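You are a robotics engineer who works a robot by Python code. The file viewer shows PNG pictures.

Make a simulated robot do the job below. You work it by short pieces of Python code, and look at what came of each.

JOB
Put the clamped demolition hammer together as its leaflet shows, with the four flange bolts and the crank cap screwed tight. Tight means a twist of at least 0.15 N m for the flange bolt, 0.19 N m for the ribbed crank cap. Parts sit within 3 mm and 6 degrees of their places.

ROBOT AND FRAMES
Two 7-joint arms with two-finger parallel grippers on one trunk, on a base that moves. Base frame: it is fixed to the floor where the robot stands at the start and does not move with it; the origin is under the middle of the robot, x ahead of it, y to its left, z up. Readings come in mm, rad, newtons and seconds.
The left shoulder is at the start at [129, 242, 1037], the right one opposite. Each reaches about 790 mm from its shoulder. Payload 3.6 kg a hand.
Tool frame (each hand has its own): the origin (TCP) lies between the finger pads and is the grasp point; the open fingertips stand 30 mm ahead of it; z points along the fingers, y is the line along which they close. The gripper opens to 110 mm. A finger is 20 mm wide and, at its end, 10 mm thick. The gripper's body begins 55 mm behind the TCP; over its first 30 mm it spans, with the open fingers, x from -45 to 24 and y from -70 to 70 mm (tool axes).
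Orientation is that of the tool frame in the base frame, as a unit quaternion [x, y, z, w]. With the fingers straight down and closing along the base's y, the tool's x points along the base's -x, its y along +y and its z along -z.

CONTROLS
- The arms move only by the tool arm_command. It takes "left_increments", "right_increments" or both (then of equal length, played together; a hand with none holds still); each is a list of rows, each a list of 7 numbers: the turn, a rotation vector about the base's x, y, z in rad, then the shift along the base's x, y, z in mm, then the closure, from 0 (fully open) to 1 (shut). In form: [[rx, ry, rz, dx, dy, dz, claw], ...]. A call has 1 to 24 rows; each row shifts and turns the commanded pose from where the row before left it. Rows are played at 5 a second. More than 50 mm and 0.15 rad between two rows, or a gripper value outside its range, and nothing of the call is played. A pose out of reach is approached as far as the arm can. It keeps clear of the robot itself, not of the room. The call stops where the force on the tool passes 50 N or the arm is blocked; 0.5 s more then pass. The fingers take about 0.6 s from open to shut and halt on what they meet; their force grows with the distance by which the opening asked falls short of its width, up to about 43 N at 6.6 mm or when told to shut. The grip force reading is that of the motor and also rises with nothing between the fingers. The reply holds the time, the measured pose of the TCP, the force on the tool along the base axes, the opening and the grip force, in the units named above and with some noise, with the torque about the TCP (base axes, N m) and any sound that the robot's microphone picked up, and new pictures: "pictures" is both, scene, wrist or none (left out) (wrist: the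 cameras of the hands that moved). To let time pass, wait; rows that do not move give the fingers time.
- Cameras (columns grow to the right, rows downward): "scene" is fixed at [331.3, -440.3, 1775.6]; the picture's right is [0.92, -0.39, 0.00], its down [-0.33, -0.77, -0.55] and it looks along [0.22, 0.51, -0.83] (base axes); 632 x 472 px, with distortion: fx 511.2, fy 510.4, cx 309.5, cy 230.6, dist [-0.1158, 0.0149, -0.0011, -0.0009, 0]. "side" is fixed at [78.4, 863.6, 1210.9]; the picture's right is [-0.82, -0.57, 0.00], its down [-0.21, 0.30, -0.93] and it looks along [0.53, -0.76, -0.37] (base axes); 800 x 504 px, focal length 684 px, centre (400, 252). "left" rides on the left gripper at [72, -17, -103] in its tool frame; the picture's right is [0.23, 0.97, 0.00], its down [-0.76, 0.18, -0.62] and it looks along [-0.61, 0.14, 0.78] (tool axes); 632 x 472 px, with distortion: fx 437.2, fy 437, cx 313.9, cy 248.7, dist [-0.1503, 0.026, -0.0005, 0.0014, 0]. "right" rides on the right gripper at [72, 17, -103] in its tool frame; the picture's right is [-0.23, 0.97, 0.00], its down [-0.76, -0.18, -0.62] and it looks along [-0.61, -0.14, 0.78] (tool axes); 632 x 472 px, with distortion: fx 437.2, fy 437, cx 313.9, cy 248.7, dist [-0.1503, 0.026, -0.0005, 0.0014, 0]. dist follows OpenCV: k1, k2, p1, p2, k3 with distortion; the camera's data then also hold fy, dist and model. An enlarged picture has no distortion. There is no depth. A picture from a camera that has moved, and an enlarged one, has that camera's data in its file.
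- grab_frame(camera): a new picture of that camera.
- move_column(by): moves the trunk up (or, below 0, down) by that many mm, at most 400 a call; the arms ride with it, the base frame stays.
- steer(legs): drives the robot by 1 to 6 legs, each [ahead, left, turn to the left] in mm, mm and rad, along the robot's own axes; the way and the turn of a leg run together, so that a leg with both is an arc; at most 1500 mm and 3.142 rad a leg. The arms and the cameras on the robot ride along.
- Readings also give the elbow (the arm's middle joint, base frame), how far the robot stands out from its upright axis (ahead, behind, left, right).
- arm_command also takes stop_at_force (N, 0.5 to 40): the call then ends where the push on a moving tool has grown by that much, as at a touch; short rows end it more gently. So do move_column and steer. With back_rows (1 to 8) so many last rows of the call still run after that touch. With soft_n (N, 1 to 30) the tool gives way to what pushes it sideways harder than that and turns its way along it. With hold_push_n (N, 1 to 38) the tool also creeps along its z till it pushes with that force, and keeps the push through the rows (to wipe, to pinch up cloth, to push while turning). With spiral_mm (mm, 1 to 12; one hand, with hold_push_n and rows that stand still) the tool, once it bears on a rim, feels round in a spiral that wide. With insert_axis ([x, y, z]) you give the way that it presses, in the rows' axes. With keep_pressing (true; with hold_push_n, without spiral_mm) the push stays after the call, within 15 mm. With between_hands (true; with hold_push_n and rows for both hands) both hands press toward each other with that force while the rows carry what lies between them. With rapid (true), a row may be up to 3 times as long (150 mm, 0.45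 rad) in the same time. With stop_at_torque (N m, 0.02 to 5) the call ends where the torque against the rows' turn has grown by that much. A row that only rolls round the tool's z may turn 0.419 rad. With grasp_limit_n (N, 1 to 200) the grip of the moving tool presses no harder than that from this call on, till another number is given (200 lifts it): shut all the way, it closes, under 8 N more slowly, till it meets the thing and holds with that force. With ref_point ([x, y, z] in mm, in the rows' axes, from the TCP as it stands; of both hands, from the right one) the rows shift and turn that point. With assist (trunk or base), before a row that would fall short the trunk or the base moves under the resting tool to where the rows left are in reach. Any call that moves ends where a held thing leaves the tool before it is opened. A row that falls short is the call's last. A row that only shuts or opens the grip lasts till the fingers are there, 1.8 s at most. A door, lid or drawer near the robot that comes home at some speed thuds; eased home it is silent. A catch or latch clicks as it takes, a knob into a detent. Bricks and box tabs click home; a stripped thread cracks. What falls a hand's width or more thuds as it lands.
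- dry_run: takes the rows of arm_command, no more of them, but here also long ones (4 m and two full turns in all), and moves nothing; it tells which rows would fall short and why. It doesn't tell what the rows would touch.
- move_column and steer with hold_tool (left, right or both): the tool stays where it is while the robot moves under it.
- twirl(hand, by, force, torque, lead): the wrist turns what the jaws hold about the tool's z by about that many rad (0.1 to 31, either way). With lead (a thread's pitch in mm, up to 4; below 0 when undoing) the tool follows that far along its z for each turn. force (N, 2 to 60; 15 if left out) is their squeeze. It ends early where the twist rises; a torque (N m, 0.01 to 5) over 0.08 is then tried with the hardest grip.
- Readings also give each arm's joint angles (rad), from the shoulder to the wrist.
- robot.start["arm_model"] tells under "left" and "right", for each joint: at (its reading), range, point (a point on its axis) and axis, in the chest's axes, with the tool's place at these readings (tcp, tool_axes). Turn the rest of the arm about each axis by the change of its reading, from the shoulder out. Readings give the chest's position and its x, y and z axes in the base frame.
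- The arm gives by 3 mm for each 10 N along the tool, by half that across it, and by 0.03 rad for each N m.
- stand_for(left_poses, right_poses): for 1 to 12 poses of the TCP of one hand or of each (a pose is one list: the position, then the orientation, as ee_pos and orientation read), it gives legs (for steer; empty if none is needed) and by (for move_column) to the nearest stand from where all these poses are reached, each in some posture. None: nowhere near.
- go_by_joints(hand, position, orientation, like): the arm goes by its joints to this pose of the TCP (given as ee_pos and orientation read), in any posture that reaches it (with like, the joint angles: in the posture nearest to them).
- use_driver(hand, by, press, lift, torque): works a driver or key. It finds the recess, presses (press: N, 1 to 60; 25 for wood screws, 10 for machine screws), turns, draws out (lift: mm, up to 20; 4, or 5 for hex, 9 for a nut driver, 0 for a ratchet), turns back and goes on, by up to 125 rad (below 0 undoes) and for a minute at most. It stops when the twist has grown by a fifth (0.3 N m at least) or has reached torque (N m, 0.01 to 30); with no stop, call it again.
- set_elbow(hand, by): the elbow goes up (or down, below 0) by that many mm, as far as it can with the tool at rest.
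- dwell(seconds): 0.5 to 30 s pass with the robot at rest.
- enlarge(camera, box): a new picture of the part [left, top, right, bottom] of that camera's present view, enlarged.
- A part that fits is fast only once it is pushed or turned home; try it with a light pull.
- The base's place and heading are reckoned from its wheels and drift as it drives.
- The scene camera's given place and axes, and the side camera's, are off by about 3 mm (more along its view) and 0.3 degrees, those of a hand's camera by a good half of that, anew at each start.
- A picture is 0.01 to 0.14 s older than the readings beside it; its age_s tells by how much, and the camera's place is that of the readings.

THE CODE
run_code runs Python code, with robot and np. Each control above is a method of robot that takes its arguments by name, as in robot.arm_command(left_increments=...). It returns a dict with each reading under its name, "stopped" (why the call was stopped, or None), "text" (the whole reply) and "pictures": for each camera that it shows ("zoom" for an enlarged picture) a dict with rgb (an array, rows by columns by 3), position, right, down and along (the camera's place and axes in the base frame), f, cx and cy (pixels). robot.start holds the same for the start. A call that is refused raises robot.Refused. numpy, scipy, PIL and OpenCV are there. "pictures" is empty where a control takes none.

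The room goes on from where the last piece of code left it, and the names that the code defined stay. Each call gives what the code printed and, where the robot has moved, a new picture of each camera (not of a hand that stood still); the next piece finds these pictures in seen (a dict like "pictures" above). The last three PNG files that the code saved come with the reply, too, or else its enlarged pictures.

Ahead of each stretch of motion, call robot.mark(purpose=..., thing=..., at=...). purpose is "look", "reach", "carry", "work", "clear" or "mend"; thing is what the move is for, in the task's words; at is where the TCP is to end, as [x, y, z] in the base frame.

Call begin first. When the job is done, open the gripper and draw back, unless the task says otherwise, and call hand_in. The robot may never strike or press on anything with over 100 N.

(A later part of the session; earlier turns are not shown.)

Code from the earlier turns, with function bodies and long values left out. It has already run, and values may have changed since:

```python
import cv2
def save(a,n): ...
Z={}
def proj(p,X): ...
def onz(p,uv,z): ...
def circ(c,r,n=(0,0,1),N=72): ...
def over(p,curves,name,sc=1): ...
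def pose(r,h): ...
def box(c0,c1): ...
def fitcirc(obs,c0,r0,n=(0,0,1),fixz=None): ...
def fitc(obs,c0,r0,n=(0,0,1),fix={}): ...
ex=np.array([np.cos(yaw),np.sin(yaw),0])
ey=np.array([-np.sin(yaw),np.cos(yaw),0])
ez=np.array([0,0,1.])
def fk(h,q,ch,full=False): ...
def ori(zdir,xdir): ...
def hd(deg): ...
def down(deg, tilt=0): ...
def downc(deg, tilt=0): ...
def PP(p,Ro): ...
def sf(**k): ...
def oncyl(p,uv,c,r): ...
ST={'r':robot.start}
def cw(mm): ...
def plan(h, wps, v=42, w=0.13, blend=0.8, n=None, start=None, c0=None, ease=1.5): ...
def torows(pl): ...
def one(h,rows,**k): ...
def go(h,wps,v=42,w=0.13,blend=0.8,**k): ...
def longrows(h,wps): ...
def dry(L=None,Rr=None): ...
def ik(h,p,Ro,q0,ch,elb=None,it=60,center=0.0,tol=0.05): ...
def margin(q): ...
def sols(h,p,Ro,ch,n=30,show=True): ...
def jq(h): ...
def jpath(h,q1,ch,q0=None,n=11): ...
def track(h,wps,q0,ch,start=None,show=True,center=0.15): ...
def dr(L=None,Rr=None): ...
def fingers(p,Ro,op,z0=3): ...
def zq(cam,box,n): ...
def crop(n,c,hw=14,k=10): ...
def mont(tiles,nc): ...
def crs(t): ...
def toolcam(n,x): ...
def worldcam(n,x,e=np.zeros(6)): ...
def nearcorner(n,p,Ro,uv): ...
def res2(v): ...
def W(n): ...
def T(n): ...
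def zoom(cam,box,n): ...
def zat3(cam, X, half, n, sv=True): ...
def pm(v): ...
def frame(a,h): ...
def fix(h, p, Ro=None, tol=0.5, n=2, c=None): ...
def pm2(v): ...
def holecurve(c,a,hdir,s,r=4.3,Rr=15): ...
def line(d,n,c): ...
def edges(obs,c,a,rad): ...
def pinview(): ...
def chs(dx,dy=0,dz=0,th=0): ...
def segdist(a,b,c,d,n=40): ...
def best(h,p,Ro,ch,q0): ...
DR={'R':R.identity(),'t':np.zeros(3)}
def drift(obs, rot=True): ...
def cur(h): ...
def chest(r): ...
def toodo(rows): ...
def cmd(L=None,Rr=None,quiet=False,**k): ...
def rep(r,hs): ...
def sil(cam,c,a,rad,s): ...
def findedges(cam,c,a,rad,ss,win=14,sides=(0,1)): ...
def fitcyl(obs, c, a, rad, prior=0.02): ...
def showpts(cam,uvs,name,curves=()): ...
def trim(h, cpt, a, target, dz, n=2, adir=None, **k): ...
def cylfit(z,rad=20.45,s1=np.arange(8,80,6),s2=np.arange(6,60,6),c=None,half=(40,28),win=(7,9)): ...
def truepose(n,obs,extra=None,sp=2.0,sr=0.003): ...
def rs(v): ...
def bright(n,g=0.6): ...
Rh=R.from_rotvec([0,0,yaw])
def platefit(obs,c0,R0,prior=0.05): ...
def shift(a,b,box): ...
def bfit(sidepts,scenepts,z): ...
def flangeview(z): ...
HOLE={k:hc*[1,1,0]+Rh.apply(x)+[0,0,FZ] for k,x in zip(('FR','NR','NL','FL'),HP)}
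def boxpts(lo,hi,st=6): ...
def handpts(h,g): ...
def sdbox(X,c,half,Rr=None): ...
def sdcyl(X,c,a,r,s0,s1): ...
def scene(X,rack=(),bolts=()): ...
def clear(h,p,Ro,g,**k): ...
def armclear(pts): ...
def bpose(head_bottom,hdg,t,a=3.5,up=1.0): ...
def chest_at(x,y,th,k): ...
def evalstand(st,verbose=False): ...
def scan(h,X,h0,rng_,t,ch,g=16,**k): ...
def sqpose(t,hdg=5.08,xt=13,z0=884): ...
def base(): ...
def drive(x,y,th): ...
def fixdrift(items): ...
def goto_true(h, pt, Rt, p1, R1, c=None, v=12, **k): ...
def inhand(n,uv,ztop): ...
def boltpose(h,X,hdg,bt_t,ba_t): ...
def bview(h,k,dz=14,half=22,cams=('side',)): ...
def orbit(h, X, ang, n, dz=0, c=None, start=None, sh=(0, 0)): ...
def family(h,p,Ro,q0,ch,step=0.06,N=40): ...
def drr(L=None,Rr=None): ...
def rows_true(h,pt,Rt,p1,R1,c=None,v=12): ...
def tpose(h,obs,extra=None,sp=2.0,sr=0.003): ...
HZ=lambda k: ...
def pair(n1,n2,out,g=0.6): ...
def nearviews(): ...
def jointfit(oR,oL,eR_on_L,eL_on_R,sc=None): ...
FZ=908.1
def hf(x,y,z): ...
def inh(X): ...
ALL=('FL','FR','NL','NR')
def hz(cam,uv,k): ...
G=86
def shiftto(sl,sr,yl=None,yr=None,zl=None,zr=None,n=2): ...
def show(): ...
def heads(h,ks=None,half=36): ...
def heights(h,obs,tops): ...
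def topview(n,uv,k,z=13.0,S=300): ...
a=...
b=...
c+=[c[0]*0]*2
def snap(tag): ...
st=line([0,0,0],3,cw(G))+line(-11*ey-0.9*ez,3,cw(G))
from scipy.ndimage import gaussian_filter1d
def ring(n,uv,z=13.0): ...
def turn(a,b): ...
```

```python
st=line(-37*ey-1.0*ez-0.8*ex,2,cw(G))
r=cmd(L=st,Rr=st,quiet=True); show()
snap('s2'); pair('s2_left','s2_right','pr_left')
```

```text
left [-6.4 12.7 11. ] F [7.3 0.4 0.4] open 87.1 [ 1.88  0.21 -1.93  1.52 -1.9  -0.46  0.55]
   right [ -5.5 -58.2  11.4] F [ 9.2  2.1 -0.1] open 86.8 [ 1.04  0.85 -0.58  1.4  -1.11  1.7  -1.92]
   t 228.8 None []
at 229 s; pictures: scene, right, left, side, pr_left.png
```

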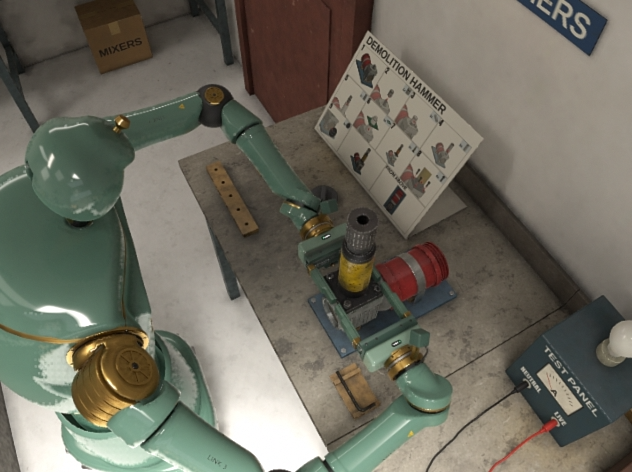

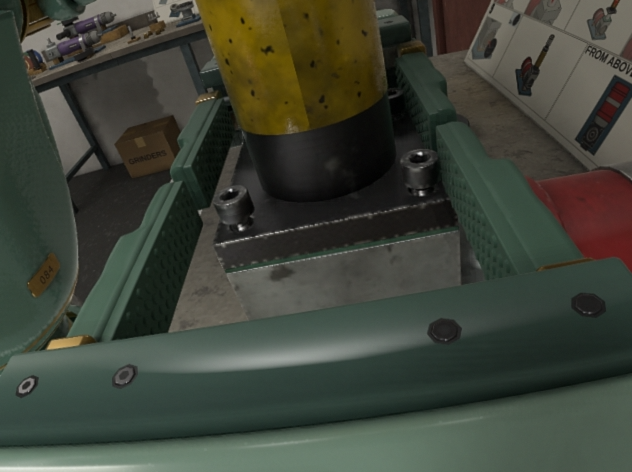

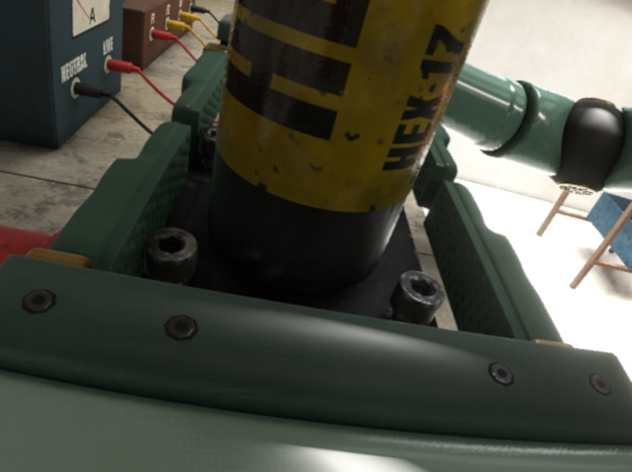

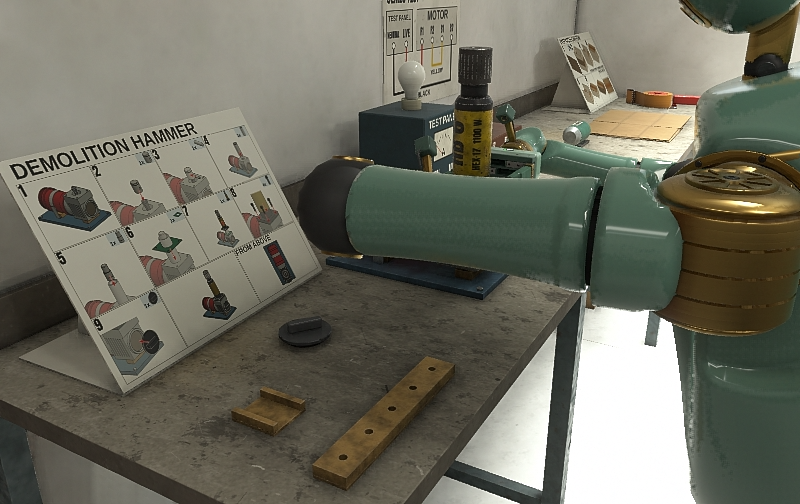

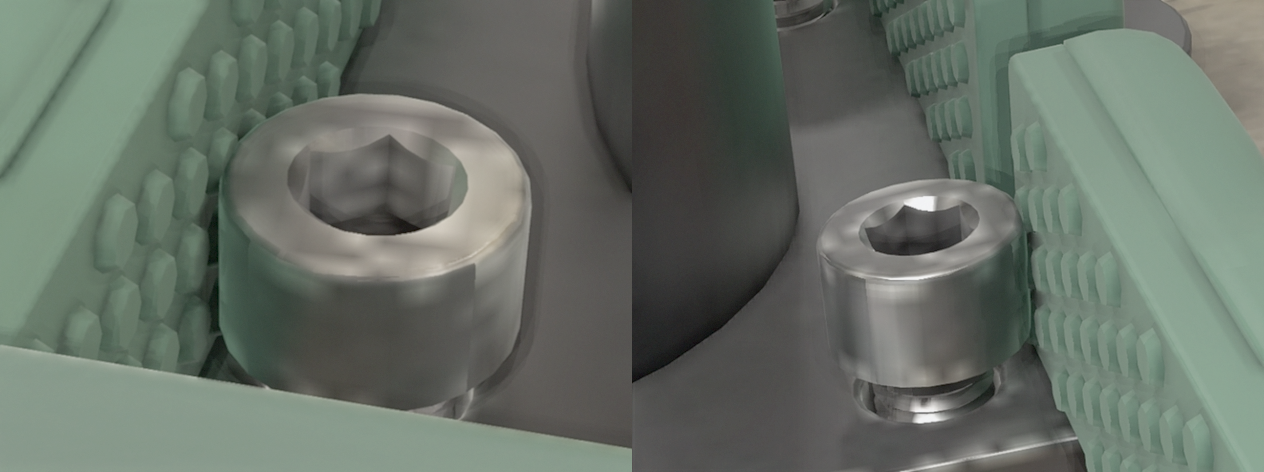

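```python
print('FL3',turn(('s1_left',(373,171)),('s2_left',(377,180))))
print('FR3',turn(('s1_right',(237,194)),('s2_right',(287,226))))
```

```text
FL3 [(182, 0.69), (125, 0.32), (52, 0.29)]
FR3 [(260, 0.85), (16, 0.22), (205, 0.21)]
at 229 s; pictures: none, as the robot has not moved
```

```python
def hframeF(h): return Rh.inv().apply(DR['R'].apply(ST['r'][h+'_wrist_force']))
def stroke(sg,sl,sr,L_=47,zl=0,zr=0,n=2,yl=0,yr=0):
    # sg +1: near bolts, moving left; -1: far bolts, moving right
    def rows(s,z,y): return line(sg*s*ex+z*ez+y*ey,1,cw(G))+line([0,0,0],1,cw(G))+line(sg*L_*ey,n,cw(G))
    r=cmd(L=rows(sl,zl,yl),Rr=rows(sr,zr,yr),quiet=True); show(); return r
def snap4(tag):
    for h,ks in(('left',('FL','NL')),('right',('NR','FR'))):
        for k in ks: zat3(h,HOLE[k]+[0,0,HT[k]-2],44,'%s%s_%s'%(tag,k,h),sv=False)
HT=dict(FL=11.5,FR=12,NL=12.5,NR=12.8)
def findtop(n,k):
    # centre of the head's top: best match of the bright ring's texture is searched near the predicted place
    return proj(W(n),HOLE[k]+[0,0,HT[k]])
def quad(tag):
    ims=[Z['%s%s_%s'%(tag,k,h)]['rgb'] for h,k in(('left','FL'),('left','NL'),('right','NR'),('right','FR'))]
    im=np.vstack([np.hstack(ims[:2]),np.hstack(ims[2:])]); save(np.clip(255*(im/255.)**0.6,0,255).astype(np.uint8),'quad.png')
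snap4('a')
robot.mark(purpose='work',thing='flange bolts',at=[float(x) for x in hf(4,59,13.5)])
stroke(+1,15,13.5,L_=47,zl=2,zr=1.8)
snap4('b'); quad('b')
```

```text
left [ 2.3 56.7 14.4] F [-5.4 -0.1  0.9] open 86.9 [ 1.93  0.32 -1.99  1.58 -1.94 -0.55  0.65]
   right [  3.1 -11.6  14.7] F [-8.1 -0.9 -1.4] open 86.7 [ 1.07  0.76 -0.6   1.45 -1.13  1.59 -1.81]
   t 230.1 None []
at 230 s; pictures: scene, right, left, side, quad.png
```

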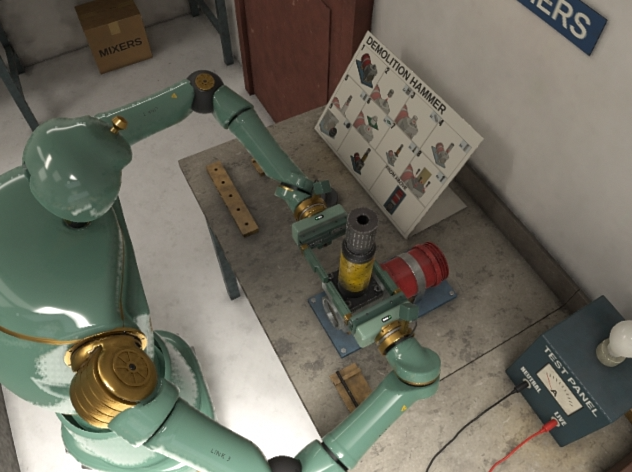

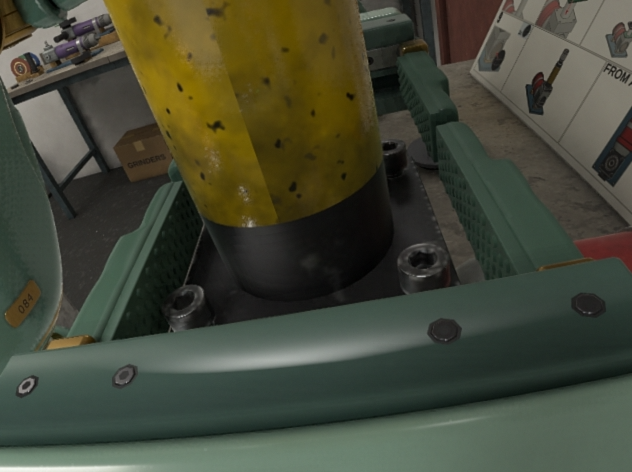

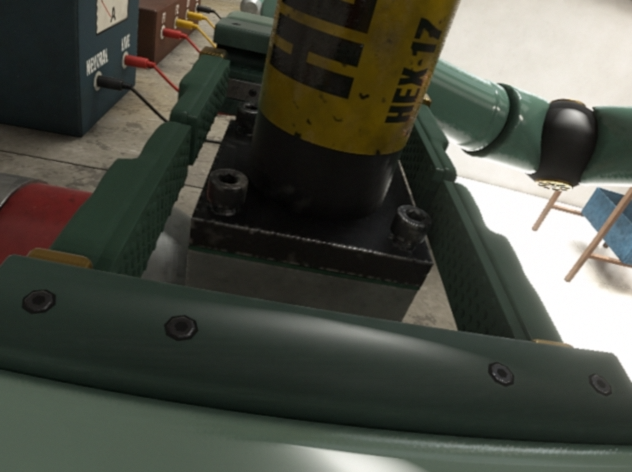

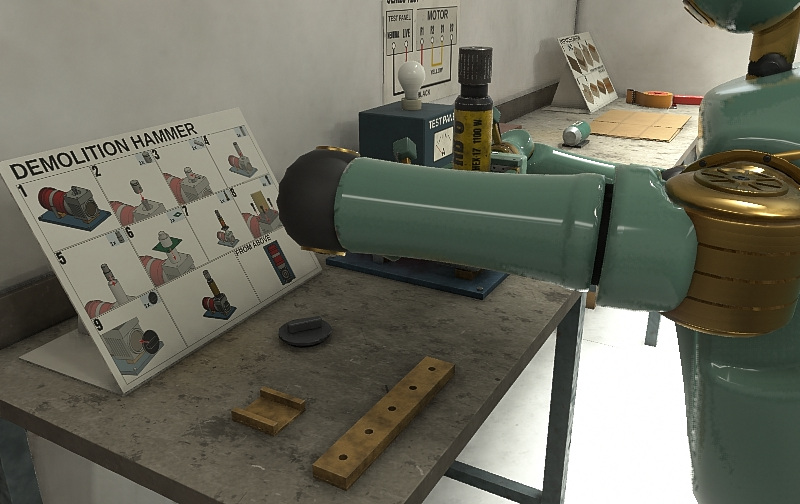

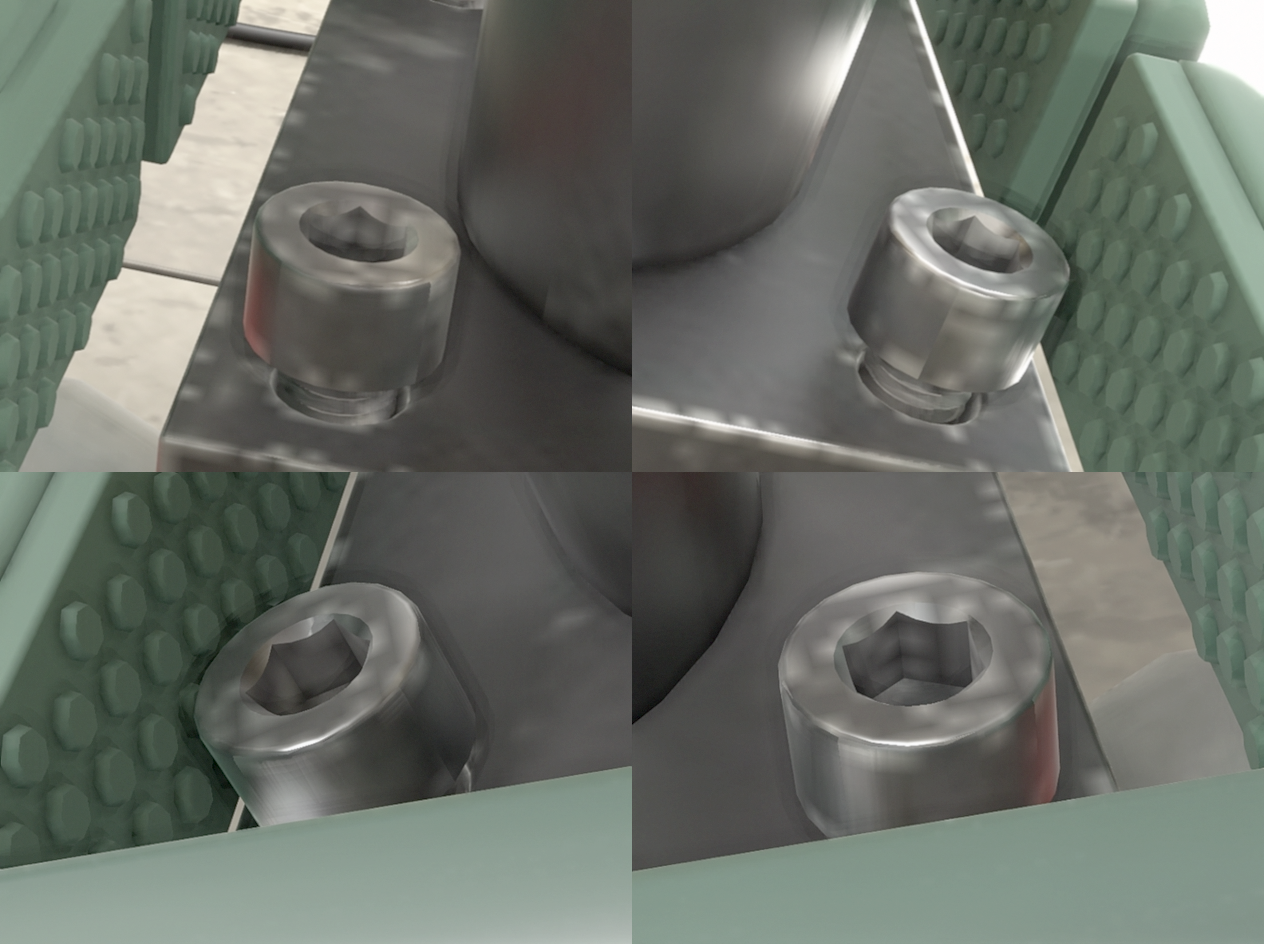

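```python
def ringat(cam,g,c):
    th=np.radians(np.arange(360)); rr=np.linspace(4.1,5.7,9)
    X=c+rr[:,None,None]*(np.cos(th)[None,:,None]*ex+np.sin(th)[None,:,None]*ey); m=proj(cam,X.reshape(-1,3)).reshape(9,360,2).astype(np.float32)
    im=cv2.remap(g,m[...,0],m[...,1],cv2.INTER_LINEAR)
    im=gaussian_filter1d(im,2,axis=1,mode='wrap')-gaussian_filter1d(im,20,axis=1,mode='wrap'); return im/np.linalg.norm(im)
def angle(n,k):
    cam=W(n); g=np.log(cam['rgb'][...,0].astype(np.float32)+3); c0=HOLE[k]+[0,0,HT[k]]; F0=np.conj(np.fft.rfft(REF[k][0],axis=1))
    def sc(dx,dy):
        cc=np.fft.irfft((np.fft.rfft(ringat(cam,g,c0+[dx,dy,0]),axis=1)*F0).sum(0)); i=int(np.argmax(cc)); return cc[i],(-i)%360,dx,dy
    b=max(sc(dx,dy) for dx in np.arange(-3.5,1.6,0.7) for dy in np.arange(-4.2,4.3,0.7))
    b=max(sc(b[2]+dx,b[3]+dy) for dx in(-.35,0,.35) for dy in(-.35,0,.35))
    return (REF[k][1]+b[1])%360,round(float(b[0]),2)
REF=dict(FL=(ring('h0_left',(381,99)),219),NL=(ring('h1_left',(405,103)),135),NR=(ring('q2_right',(249,118)),0),FR=(ring('q1_right',(260,110)),0))
ANG=dict(FL=422,FR=295,NL=135,NR=61)
def readall(tag,ks=ALL,slack=25):
    for k in ks:
        a,q=angle('%s%s_%s'%(tag,k,'left' if k[1]=='L' else 'right'),k); d=(a-ANG[k]+slack)%360-slack
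        print(k,'angle mod 360',a,'q',q,'step',d)
import time; t0=time.time(); readall('b'); print(time.time()-t0)
```

```text
FL angle mod 360 65 q 0.94 step 3
FR angle mod 360 297 q 0.94 step 2
NL angle mod 360 359 q 0.84 step 224
NR angle mod 360 325 q 0.87 step 264
0.5183870792388916
at 230 s; pictures: none, as the robot has not moved
```

```python
ANG.update(FL=425,FR=297,NL=359,NR=325)
def upd(tag,ks,lo=-25):
    for k in ks:
        a,q=angle('%s%s_%s'%(tag,k,'left' if k[1]=='L' else 'right'),k); d=(a-ANG[k]-lo)%360+lo; ANG[k]+=d; HT[k]=13-1.25*ANG[k]/360
        print(k,'q',q,'step',d,'total',ANG[k],'height %.2f'%HT[k])
for k in ALL: HT[k]=13-1.25*ANG[k]/360
stroke(-1,18.5,15.2,L_=47,zl=0,zr=0.5)
stroke(+1,22.3,17.2,L_=47,zl=0,zr=-0.5)
for k in ALL: HT[k]-=1.1
snap4('c'); quad('c'); upd('c',ALL,lo=90)
```

```text
left [-7.4 11.5 13.5] F [16.6  0.7 -1.2] open 88.0 [ 1.88  0.22 -1.92  1.53 -1.89 -0.45  0.53]
   right [ -6.3 -59.3  16.2] F [ 9.5  2.1 -1.1] open 86.8 [ 1.04  0.85 -0.57  1.42 -1.11  1.7  -1.9 ]
   t 231.3 None []
   left [ 3.6 54.8 15.6] F [-7.9 -1.3  1. ] open 87.0 [ 1.93  0.31 -2.    1.57 -1.94 -0.56  0.66]
   right [  3.  -13.8  15.1] F [-13.   -0.7  -3.5] open 87.4 [ 1.07  0.76 -0.6   1.44 -1.14  1.6  -1.82]
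   t 232.6 None []
FL q 0.93 step 257 total 682 height 10.63
FR q 0.96 step 316 total 613 height 10.87
NL q 0.85 step 314 total 673 height 10.66
NR q 0.87 step 338 total 663 height 10.70
at 233 s; pictures: scene, side, quad.png
```

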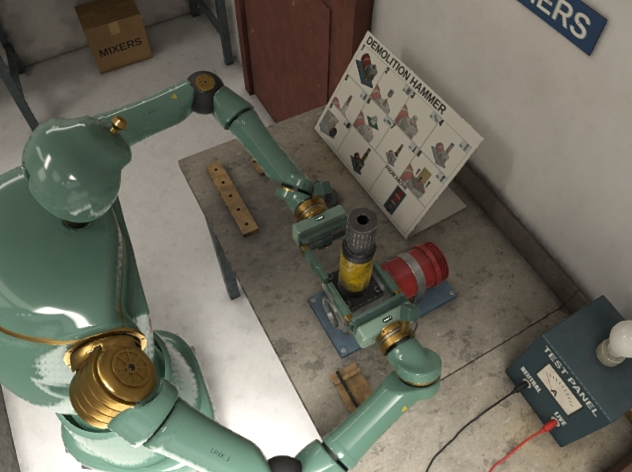

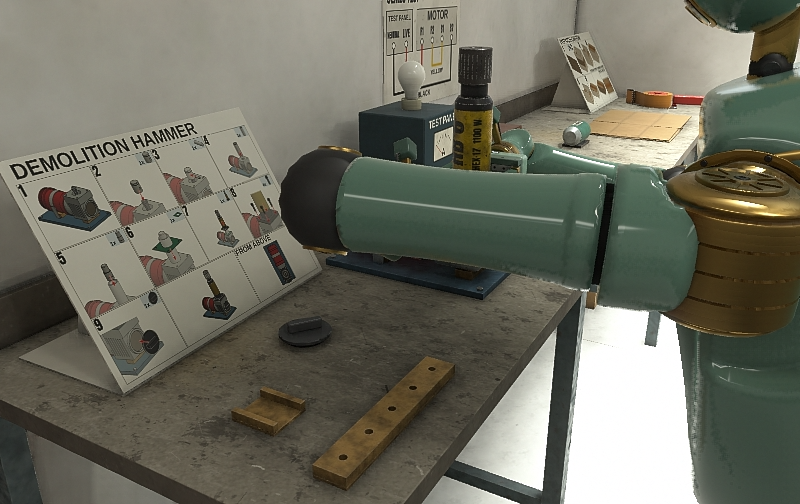

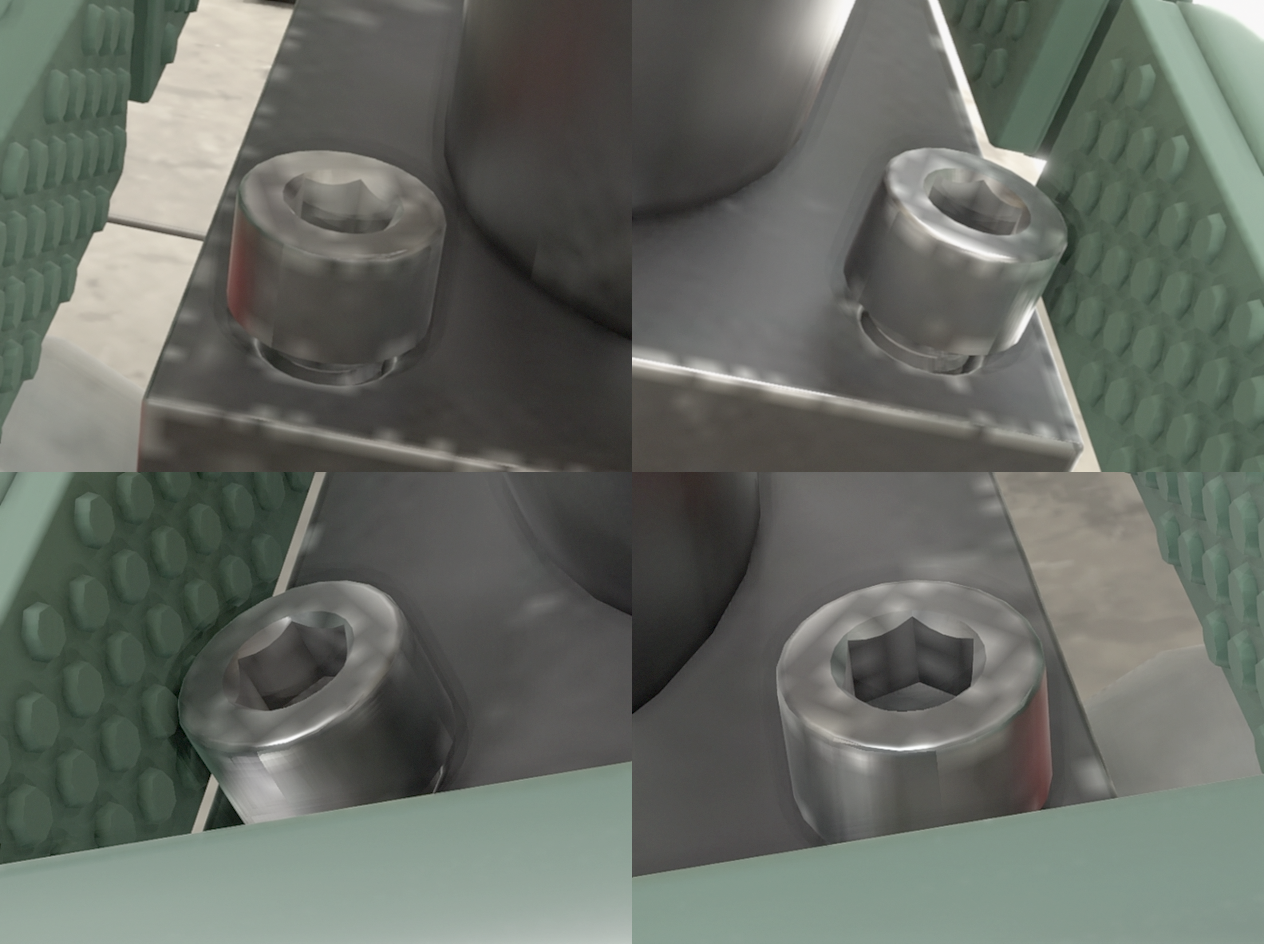

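```python
stroke(-1,22.3,17.8,L_=47,zl=-2.0,zr=-2.0,yl=1.2,yr=1.5)
stroke(+1,23.3,17.8,L_=47)
for k in ALL: HT[k]-=1.1
snap4('c'); upd('c',ALL,lo=90)
stroke(-1,23.3,17.8,L_=47)
stroke(+1,23.3,17.8,L_=47)
for k in ALL: HT[k]-=1.1
snap4('c'); quad('c'); upd('c',ALL,lo=60)
```

```text
left [-7.2 15.3 11.6] F [15.7  0.7  1.7] open 88.0 [ 1.87  0.22 -1.92  1.54 -1.89 -0.45  0.52]
   right [ -5.9 -58.4  11.6] F [8.9 1.  0.1] open 87.1 [ 1.04  0.84 -0.57  1.4  -1.12  1.71 -1.92]
   t 233.8 None []
   left [ 2.9 58.5 13.6] F [-9.5  0.3 -0.7] open 87.3 [ 1.93  0.32 -2.    1.57 -1.95 -0.57  0.67]
   right [  1.9 -12.9  13.9] F [-13.1   0.1   0.5] open 87.4 [ 1.06  0.75 -0.59  1.44 -1.15  1.6  -1.82]
   t 235.1 None []
FL q 0.96 step 298 total 980 height 9.60
FR q 0.95 step 307 total 920 height 9.81
NL q 0.78 step 322 total 995 height 9.55
NR q 0.91 step 301 total 964 height 9.65
   left [-5.2 15.2 10.9] F [14.4  2.8  0. ] open 87.8 [ 1.88  0.22 -1.92  1.54 -1.89 -0.45  0.53]
   right [ -5.7 -57.9  11. ] F [10.9  2.3 -0.4] open 87.0 [ 1.03  0.84 -0.56  1.42 -1.12  1.7  -1.9 ]
   t 236.7 None []
   left [ 2.7 57.1 13.2] F [-10.    0.7  -1.5] open 87.1 [ 1.93  0.32 -2.    1.57 -1.95 -0.56  0.67]
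   right [  3.3 -12.1  14.3] F [-10.9  -1.5   0.7] open 87.1 [ 1.06  0.75 -0.59  1.44 -1.15  1.6  -1.81]
   t 238.0 None []
FL q 0.97 step 329 total 1309 height 8.45
FR q 0.96 step 355 total 1275 height 8.57
NL q 0.84 step 336 total 1331 height 8.38
NR q 0.86 step 314 total 1278 height 8.56
at 238 s; pictures: scene, right, left, side, quad.png
```

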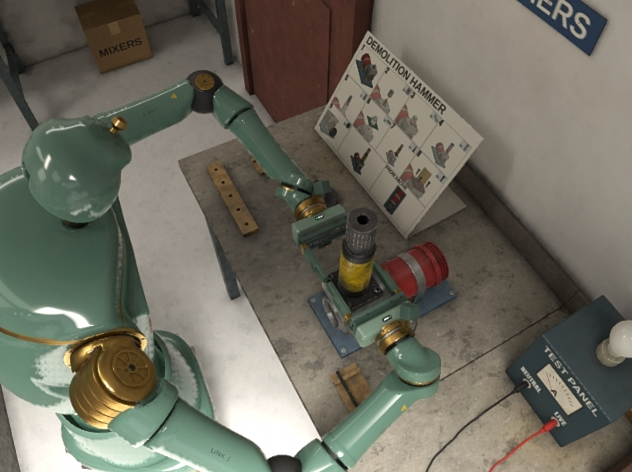

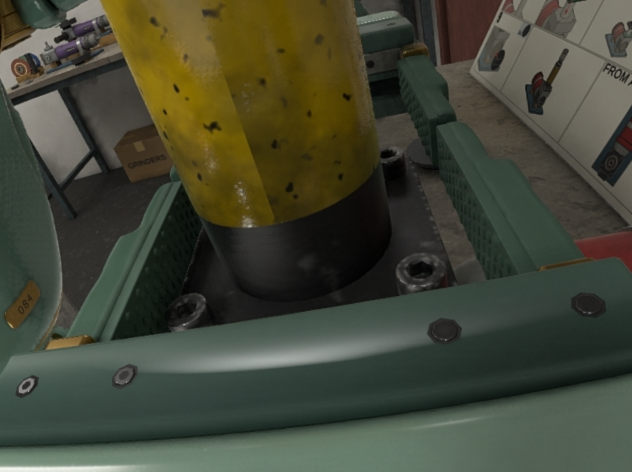

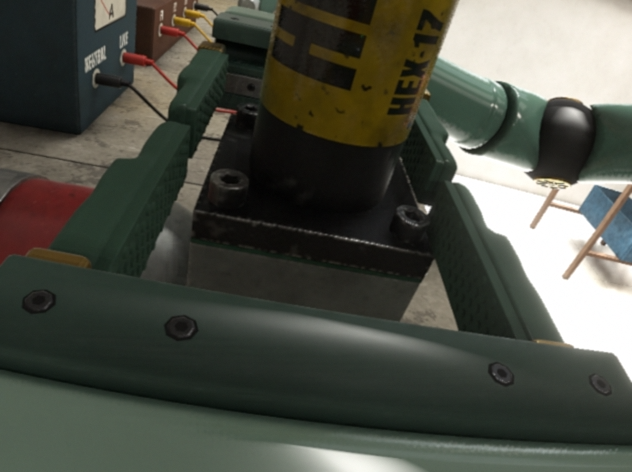

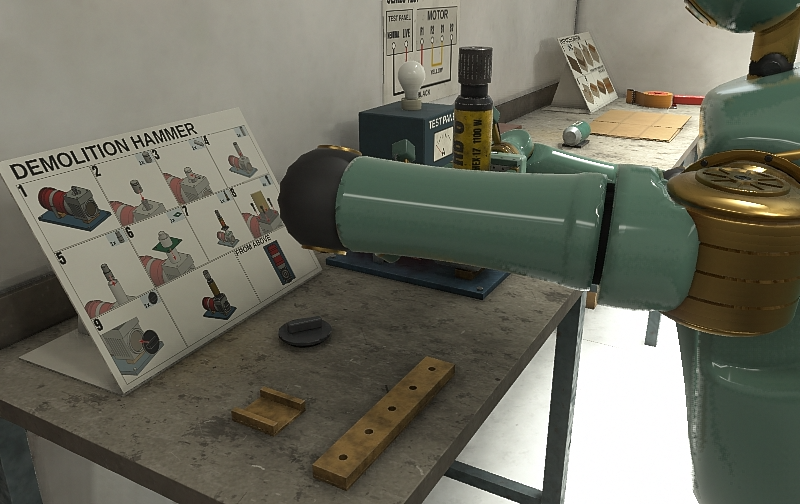

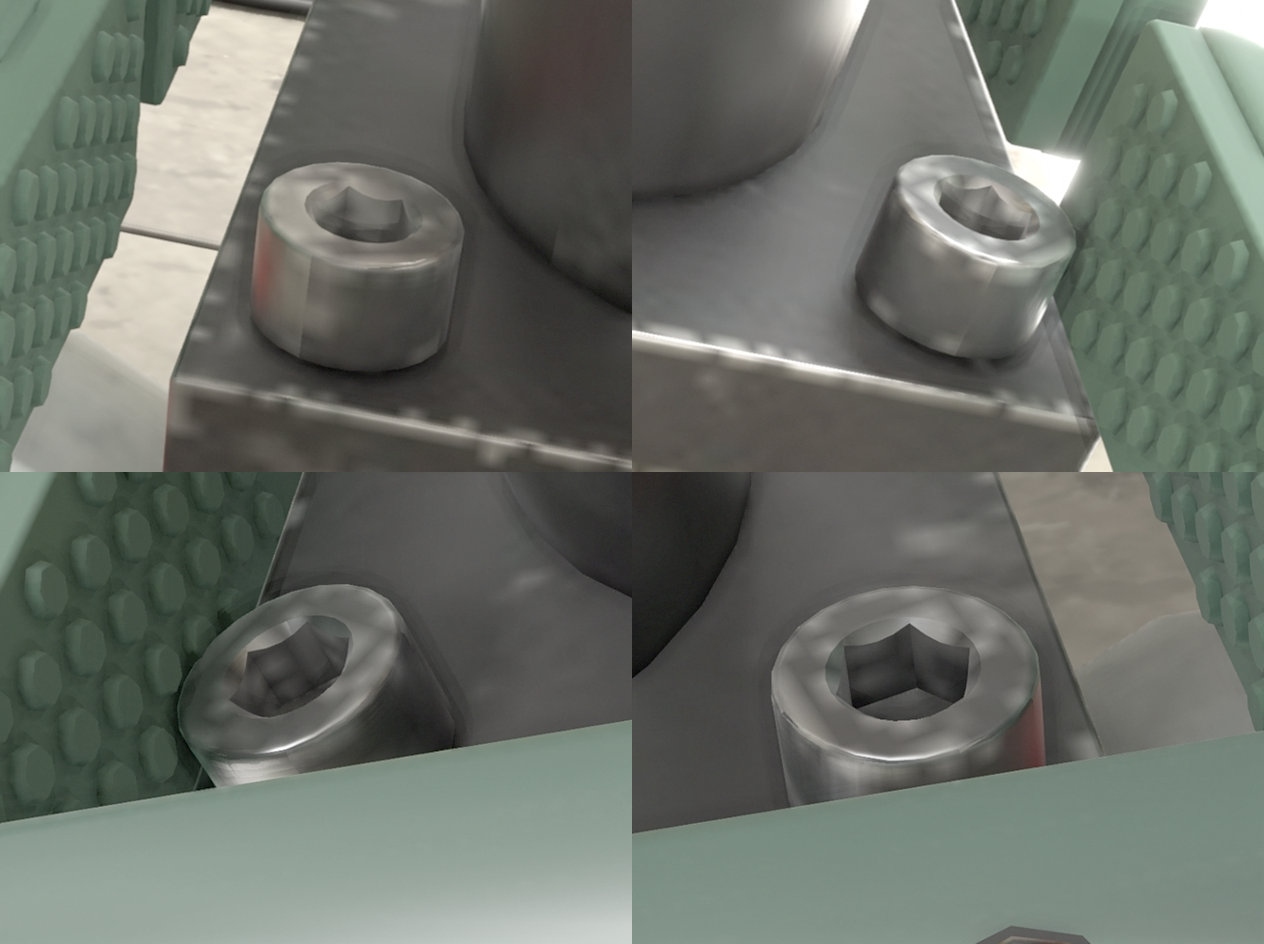

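```python
stroke(-1,23.3,17.8,L_=47,zl=0.4,zr=0.4)
for k in('FL','FR'): HT[k]=8.0
snap4('c'); quad('c'); upd('c',('FL','FR'),lo=-10)
```

```text
left [-5.9 15.1 11.7] F [13.3  3.1  0.8] open 87.7 [ 1.87  0.23 -1.92  1.54 -1.89 -0.44  0.51]
   right [ -5.4 -55.8  13.4] F [11.4  3.6  1.1] open 87.1 [ 1.04  0.84 -0.56  1.41 -1.13  1.71 -1.91]
   t 239.3 None []
FL q 0.94 step 132 total 1441 height 8.00
FR q 0.94 step 170 total 1445 height 7.98
at 239 s; pictures: scene, right, left, side, quad.png
```

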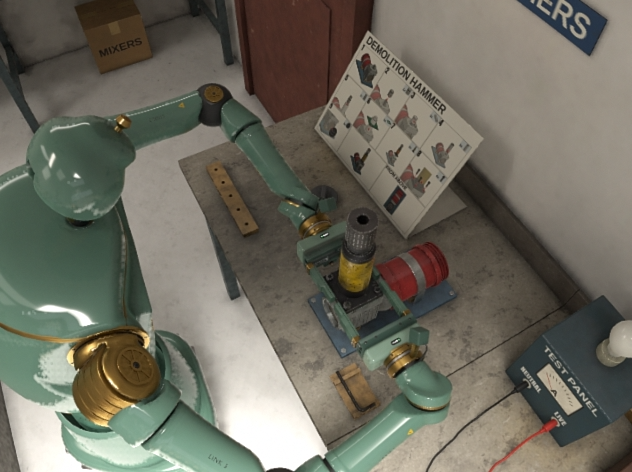

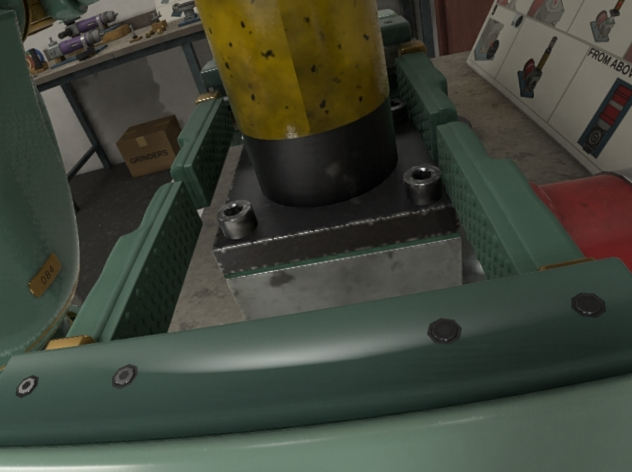

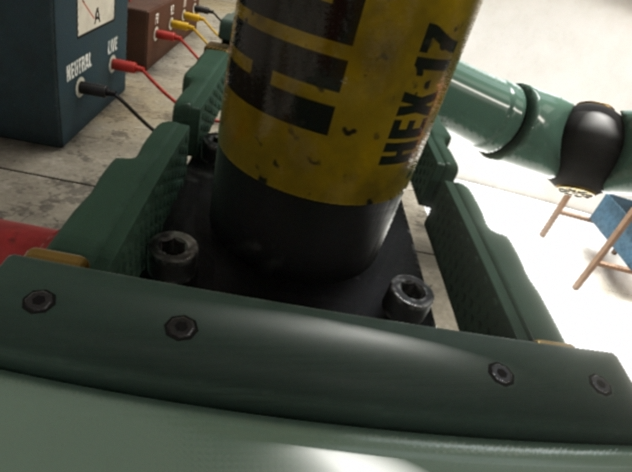

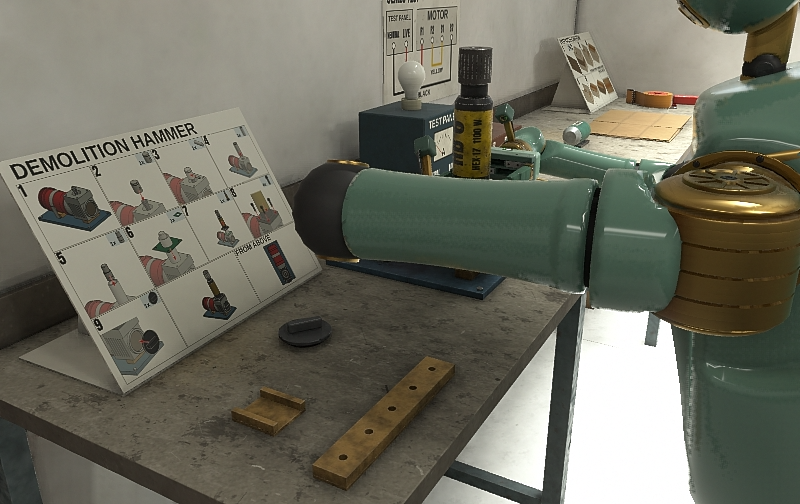

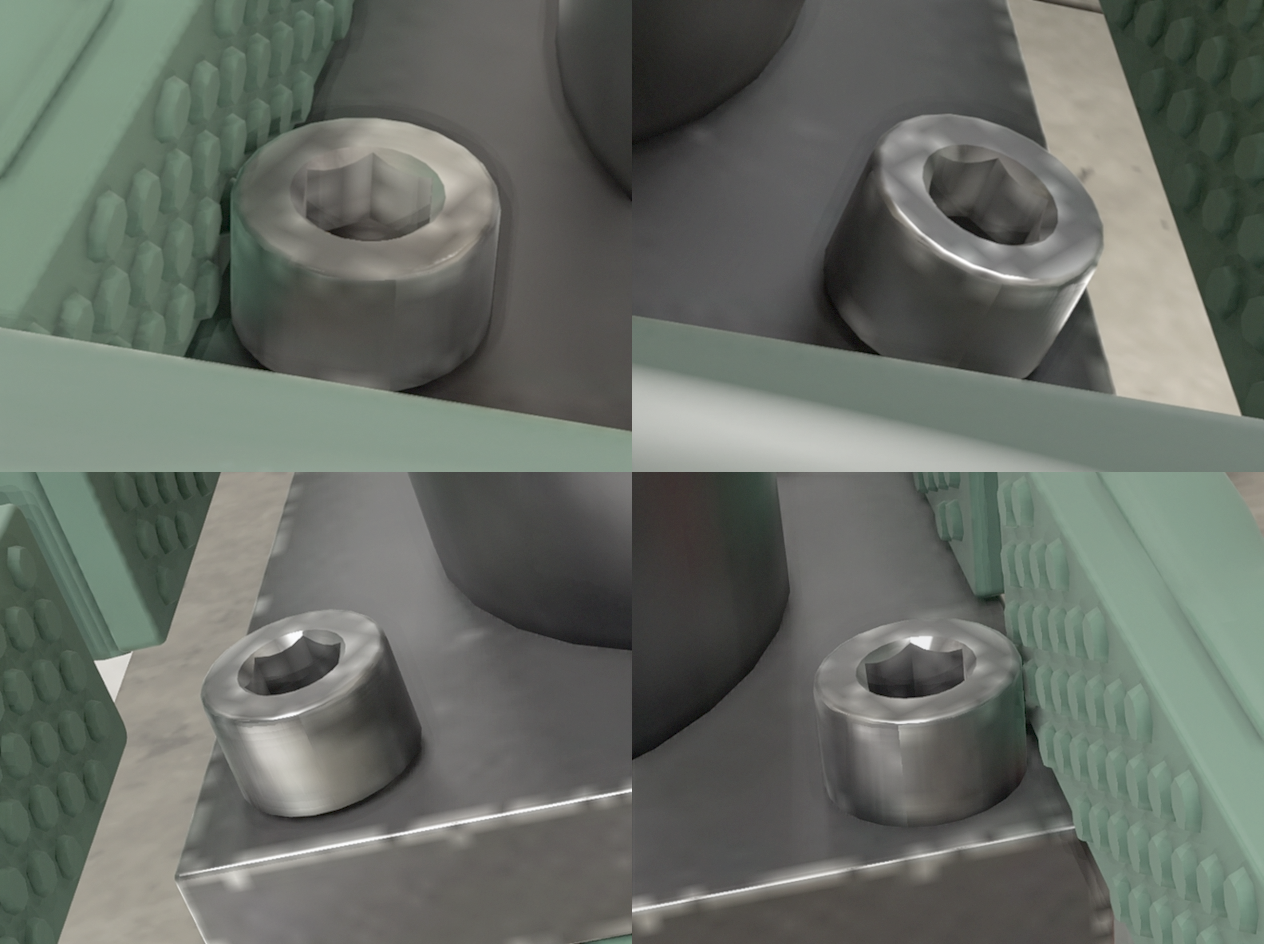

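```python
def rows_(sg,s,L_,z=0): return line(sg*s*ex+z*ez,1,cw(G))+line([0,0,0],1,cw(G))+line(sg*L_*ey,2,cw(G))
r=cmd(L=rows_(1,23.3,45),Rr=rows_(1,17.8,33,-0.6),quiet=True); show()
for k in('NL','NR'): HT[k]=8.0
snap4('c'); quad('c'); upd('c',ALL,lo=-10)
```

```text
left [ 3.2 53.5 13.3] F [-12.9  -3.3   0.3] open 87.6 [ 1.93  0.31 -2.    1.57 -1.95 -0.56  0.67]
   right [  3.  -26.8  14.3] F [-8.4 -2.5 -1.4] open 87.1 [ 1.07  0.77 -0.58  1.41 -1.16  1.65 -1.85]
   t 240.6 None []
FL q 0.96 step 0 total 1441 height 8.00
FR q 0.98 step -1 total 1444 height 7.99
NL q 0.63 step 167 total 1498 height 7.80
NR q 0.95 step 177 total 1455 height 7.95
at 241 s; pictures: scene, right, left, side, quad.png
```

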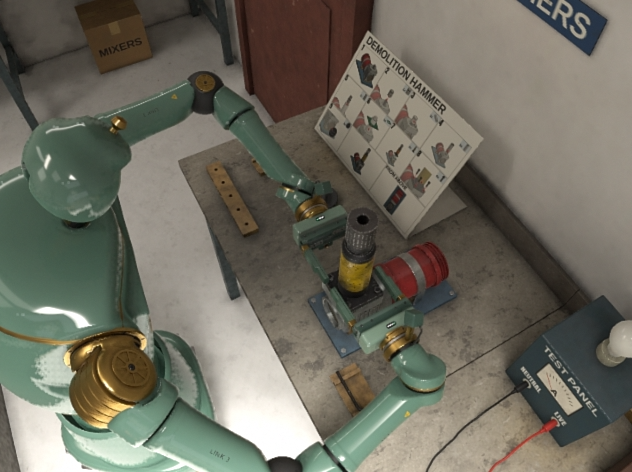

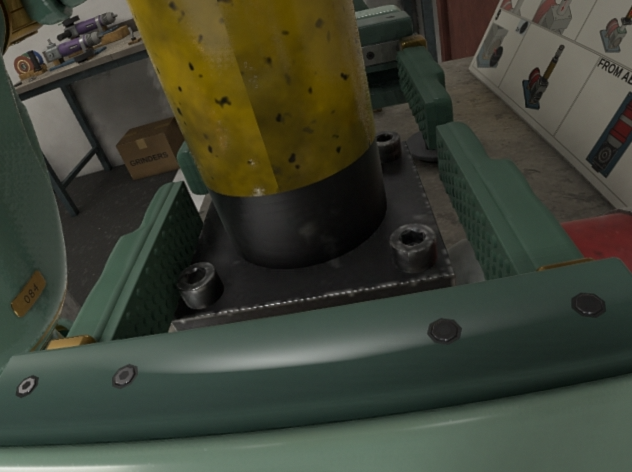

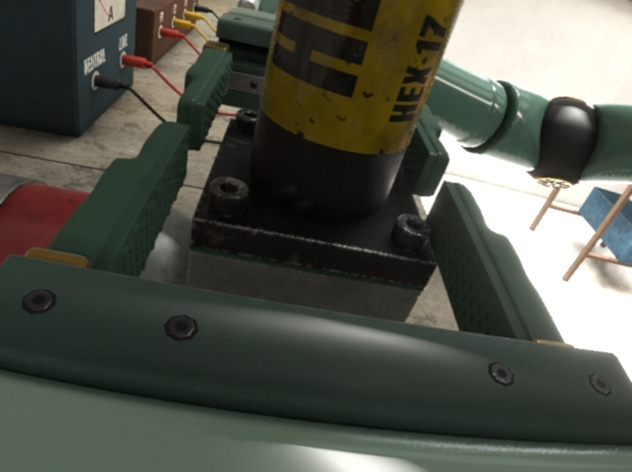

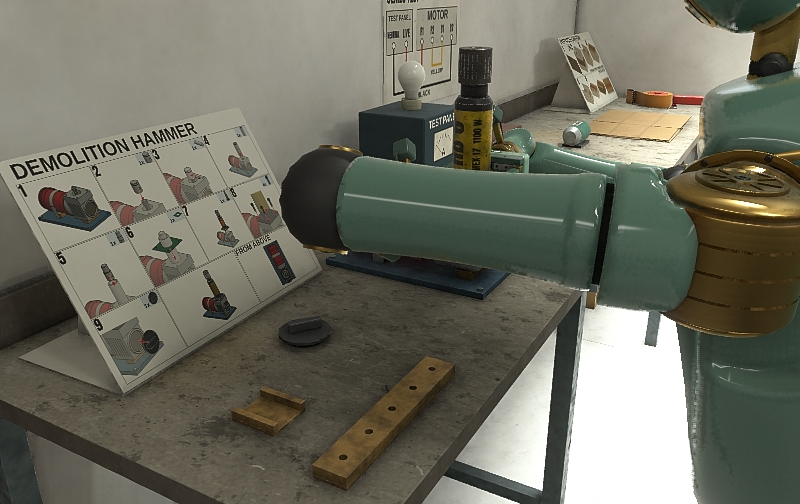

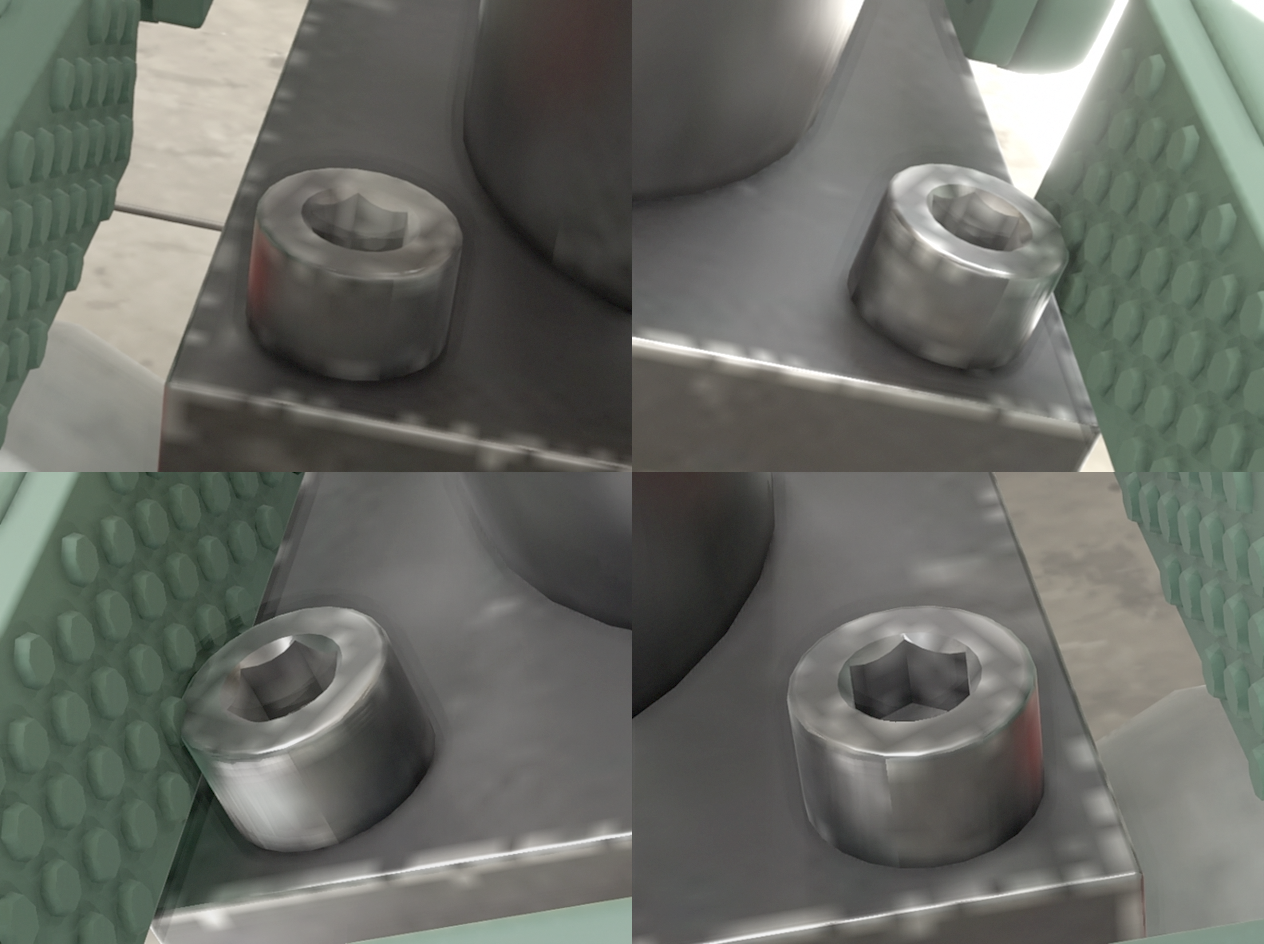

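```python
ch=chest(ST['r']); TT=82
def gpose(k,hdg): return bpose(HOLE[k],hdg,TT,a=4.0,up=1.6)
for h,k,hs in(('left','FL',(-92,-96,-106,-118)),('right','NR',(88,84,70,55)),('left','NL',(-50,-60,-75,-85)),('right','FR',(125,120,110,102))):
    for hh_ in hs:
        pp,Rq=gpose(k,hh_); q,err,pts=ik(h,pp,Rq,jq(h),ch,center=0.3); print(k,hh_,q.round(2),round(err,1),clear(h,pp,Rq,13)[9:22],clear(h,pp,Rq,19))
gL,RgL=gpose('FL',-96); gR,RgR=gpose('NR',83)
wl=[(hf(-5,58,15),None,cw(86),0.4),(hf(-2,72,22),None,cw(82),0.5),(gL-9*hd(-96)+[0,0,6],RgL,cw(24),0.4)]
wr=[(hf(-3,-32,16),None,cw(86),0.4),(hf(-4,-73,22),None,cw(82),0.6),(gR-9*hd(83)+[0,0,6],RgR,cw(24),0.4)]
PL=plan('left',wl); PR=plan('right',wr); A_=torows(PL); B_=torows(PR)
for h,P_ in(('left',PL),('right',PR)):
    print([clear(h,P_[0][i],P_[1][i],110*(1-P_[2][i]),bolts=ALL)[8:] for i in range(len(P_[0]))])
print(drr(A_+line(9*hd(-96)-6*ez,1,cw(24))+orbit('left',HOLE['FL'],-np.radians(20),4,start=(gL,RgL)),B_+line(9*hd(83)-6*ez,1,cw(24))+orbit('right',HOLE['NR'],-np.radians(28),4,start=(gR,RgR))))
```

```text
FL -92 [ 2.02  0.22 -2.09  1.32 -2.3  -0.74  1.22] 0.0 barrel 3.5, h fingers: barrel 2.5, housing 1.6; body housing 70
FL -96 [ 2.01  0.19 -2.1   1.23 -2.34 -0.88  1.33] 0.0 barrel 4.5, h fingers: barrel 3.7, housing 1.6; body housing 70
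FL -106 [ 1.95  0.08 -2.09  0.95 -2.38 -1.23  1.57] 0.0 barrel 7.1, h fingers: barrel 7.0, housing 1.6; body motor 67
FL -118 [ 1.76 -0.26 -1.96  0.13 -2.29 -2.01  2.06] 1.7 barrel 10.0,  fingers: barrel 10.0, housing 1.6; body motor 54
NR 88 [ 0.93  1.   -0.52  1.67 -1.09  1.45 -1.71] 0.0 barrel 2.8, h fingers: barrel 1.8, housing 1.6; body housing 70
NR 84 [ 0.86  1.03 -0.47  1.73 -1.07  1.33 -1.64] 0.0 barrel 3.7, h fingers: barrel 3.0, housing 1.6; body housing 70
NR 70 [ 0.61  1.09 -0.28  1.96 -1.07  0.96 -1.38] 0.0 barrel 7.5, h fingers: barrel 7.5, housing 1.6; body housing 68
NR 55 [ 0.42  1.23 -0.22  2.18 -1.13  0.47 -1.02] 0.0 barrel 10.2,  fingers: barrel 10.5, housing 1.6; body housing 67
NL -50 [ 1.6   0.32 -1.56  2.18 -2.86  1.16  1.06] 226.6 barrel 10.0,  fingers: barrel 10.0, housing 1.6; body housing 67
NL -60 [ 0.92  0.13 -0.87  2.03 -2.86  0.96 -0.07] 22.5 barrel 7.9, h fingers: barrel 7.9, housing 1.6; body housing 68
NL -75 [ 1.3   0.37 -1.17  1.89 -2.26  0.51 -0.06] 0.0 barrel 3.9, h fingers: barrel 3.1, housing 1.6; body housing 70
NL -85 [ 1.95  0.37 -1.92  1.76 -2.02 -0.26  0.55] 0.0 barrel 1.8, h fingers: barrel 0.3, barrel 0.3; body housing 71
FR 125 [ 1.87  0.39 -1.99  0.33 -1.44  2.86 -3.  ] 96.5 barrel 9.0, h fingers: barrel 9.0, housing 1.6; body motor 57
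FR 120 [ 1.79  0.4  -1.91  0.33 -1.48  2.86 -3.  ] 111.7 barrel 7.7, h fingers: barrel 7.7, housing 1.6; body motor 63
FR 110 [ 1.58  0.64 -1.17  0.8  -1.29  2.27 -2.45] 0.0 barrel 5.0, h fingers: barrel 4.5, housing 1.6; body housing 69
FR 102 [ 1.42  0.73 -0.93  1.03 -1.25  1.99 -2.15] 0.0 barrel 3.1, h fingers: barrel 2.0, housing 1.6; body housing 70
[' barrel 17.2, NL 0.5; body housing 65', ' barrel 20.9, FL 3.3; body housing 68', ' barrel 23.8, FL 0.0; body housing 77', ' barrel 24.6, NL 2.9; body housing 82', ' barrel 17.2, FL 2.9; body housing 81', ' barrel 12.2, FL 3.6; body housing 80', ' barrel 11.0, FL 4.7; body housing 79', ' barrel 11.7, FL 4.9; body housing 79', ' barrel 12.2, FL 6.2; body housing 79']
[' barrel 10.6, NR 0.8; body housing 39', ' barrel 13.4, NR 3.3; body housing 43', ' barrel 13.4, FR -0.6; body housing 60', ' barrel 22.4, FR -1.4; body housing 80', ' barrel 20.4, FR 3.7; body housing 83', ' barrel 15.0, NR 7.0; body housing 81', ' barrel 11.7, NR 6.5; body housing 80', ' barrel 11.1, NR 6.2; body housing 79', ' barrel 11.6, NR 5.4; body housing 79', ' barrel 12.0, NR 6.2; body housing 79']
every row is in reach
at 241 s; pictures: scene, side
```

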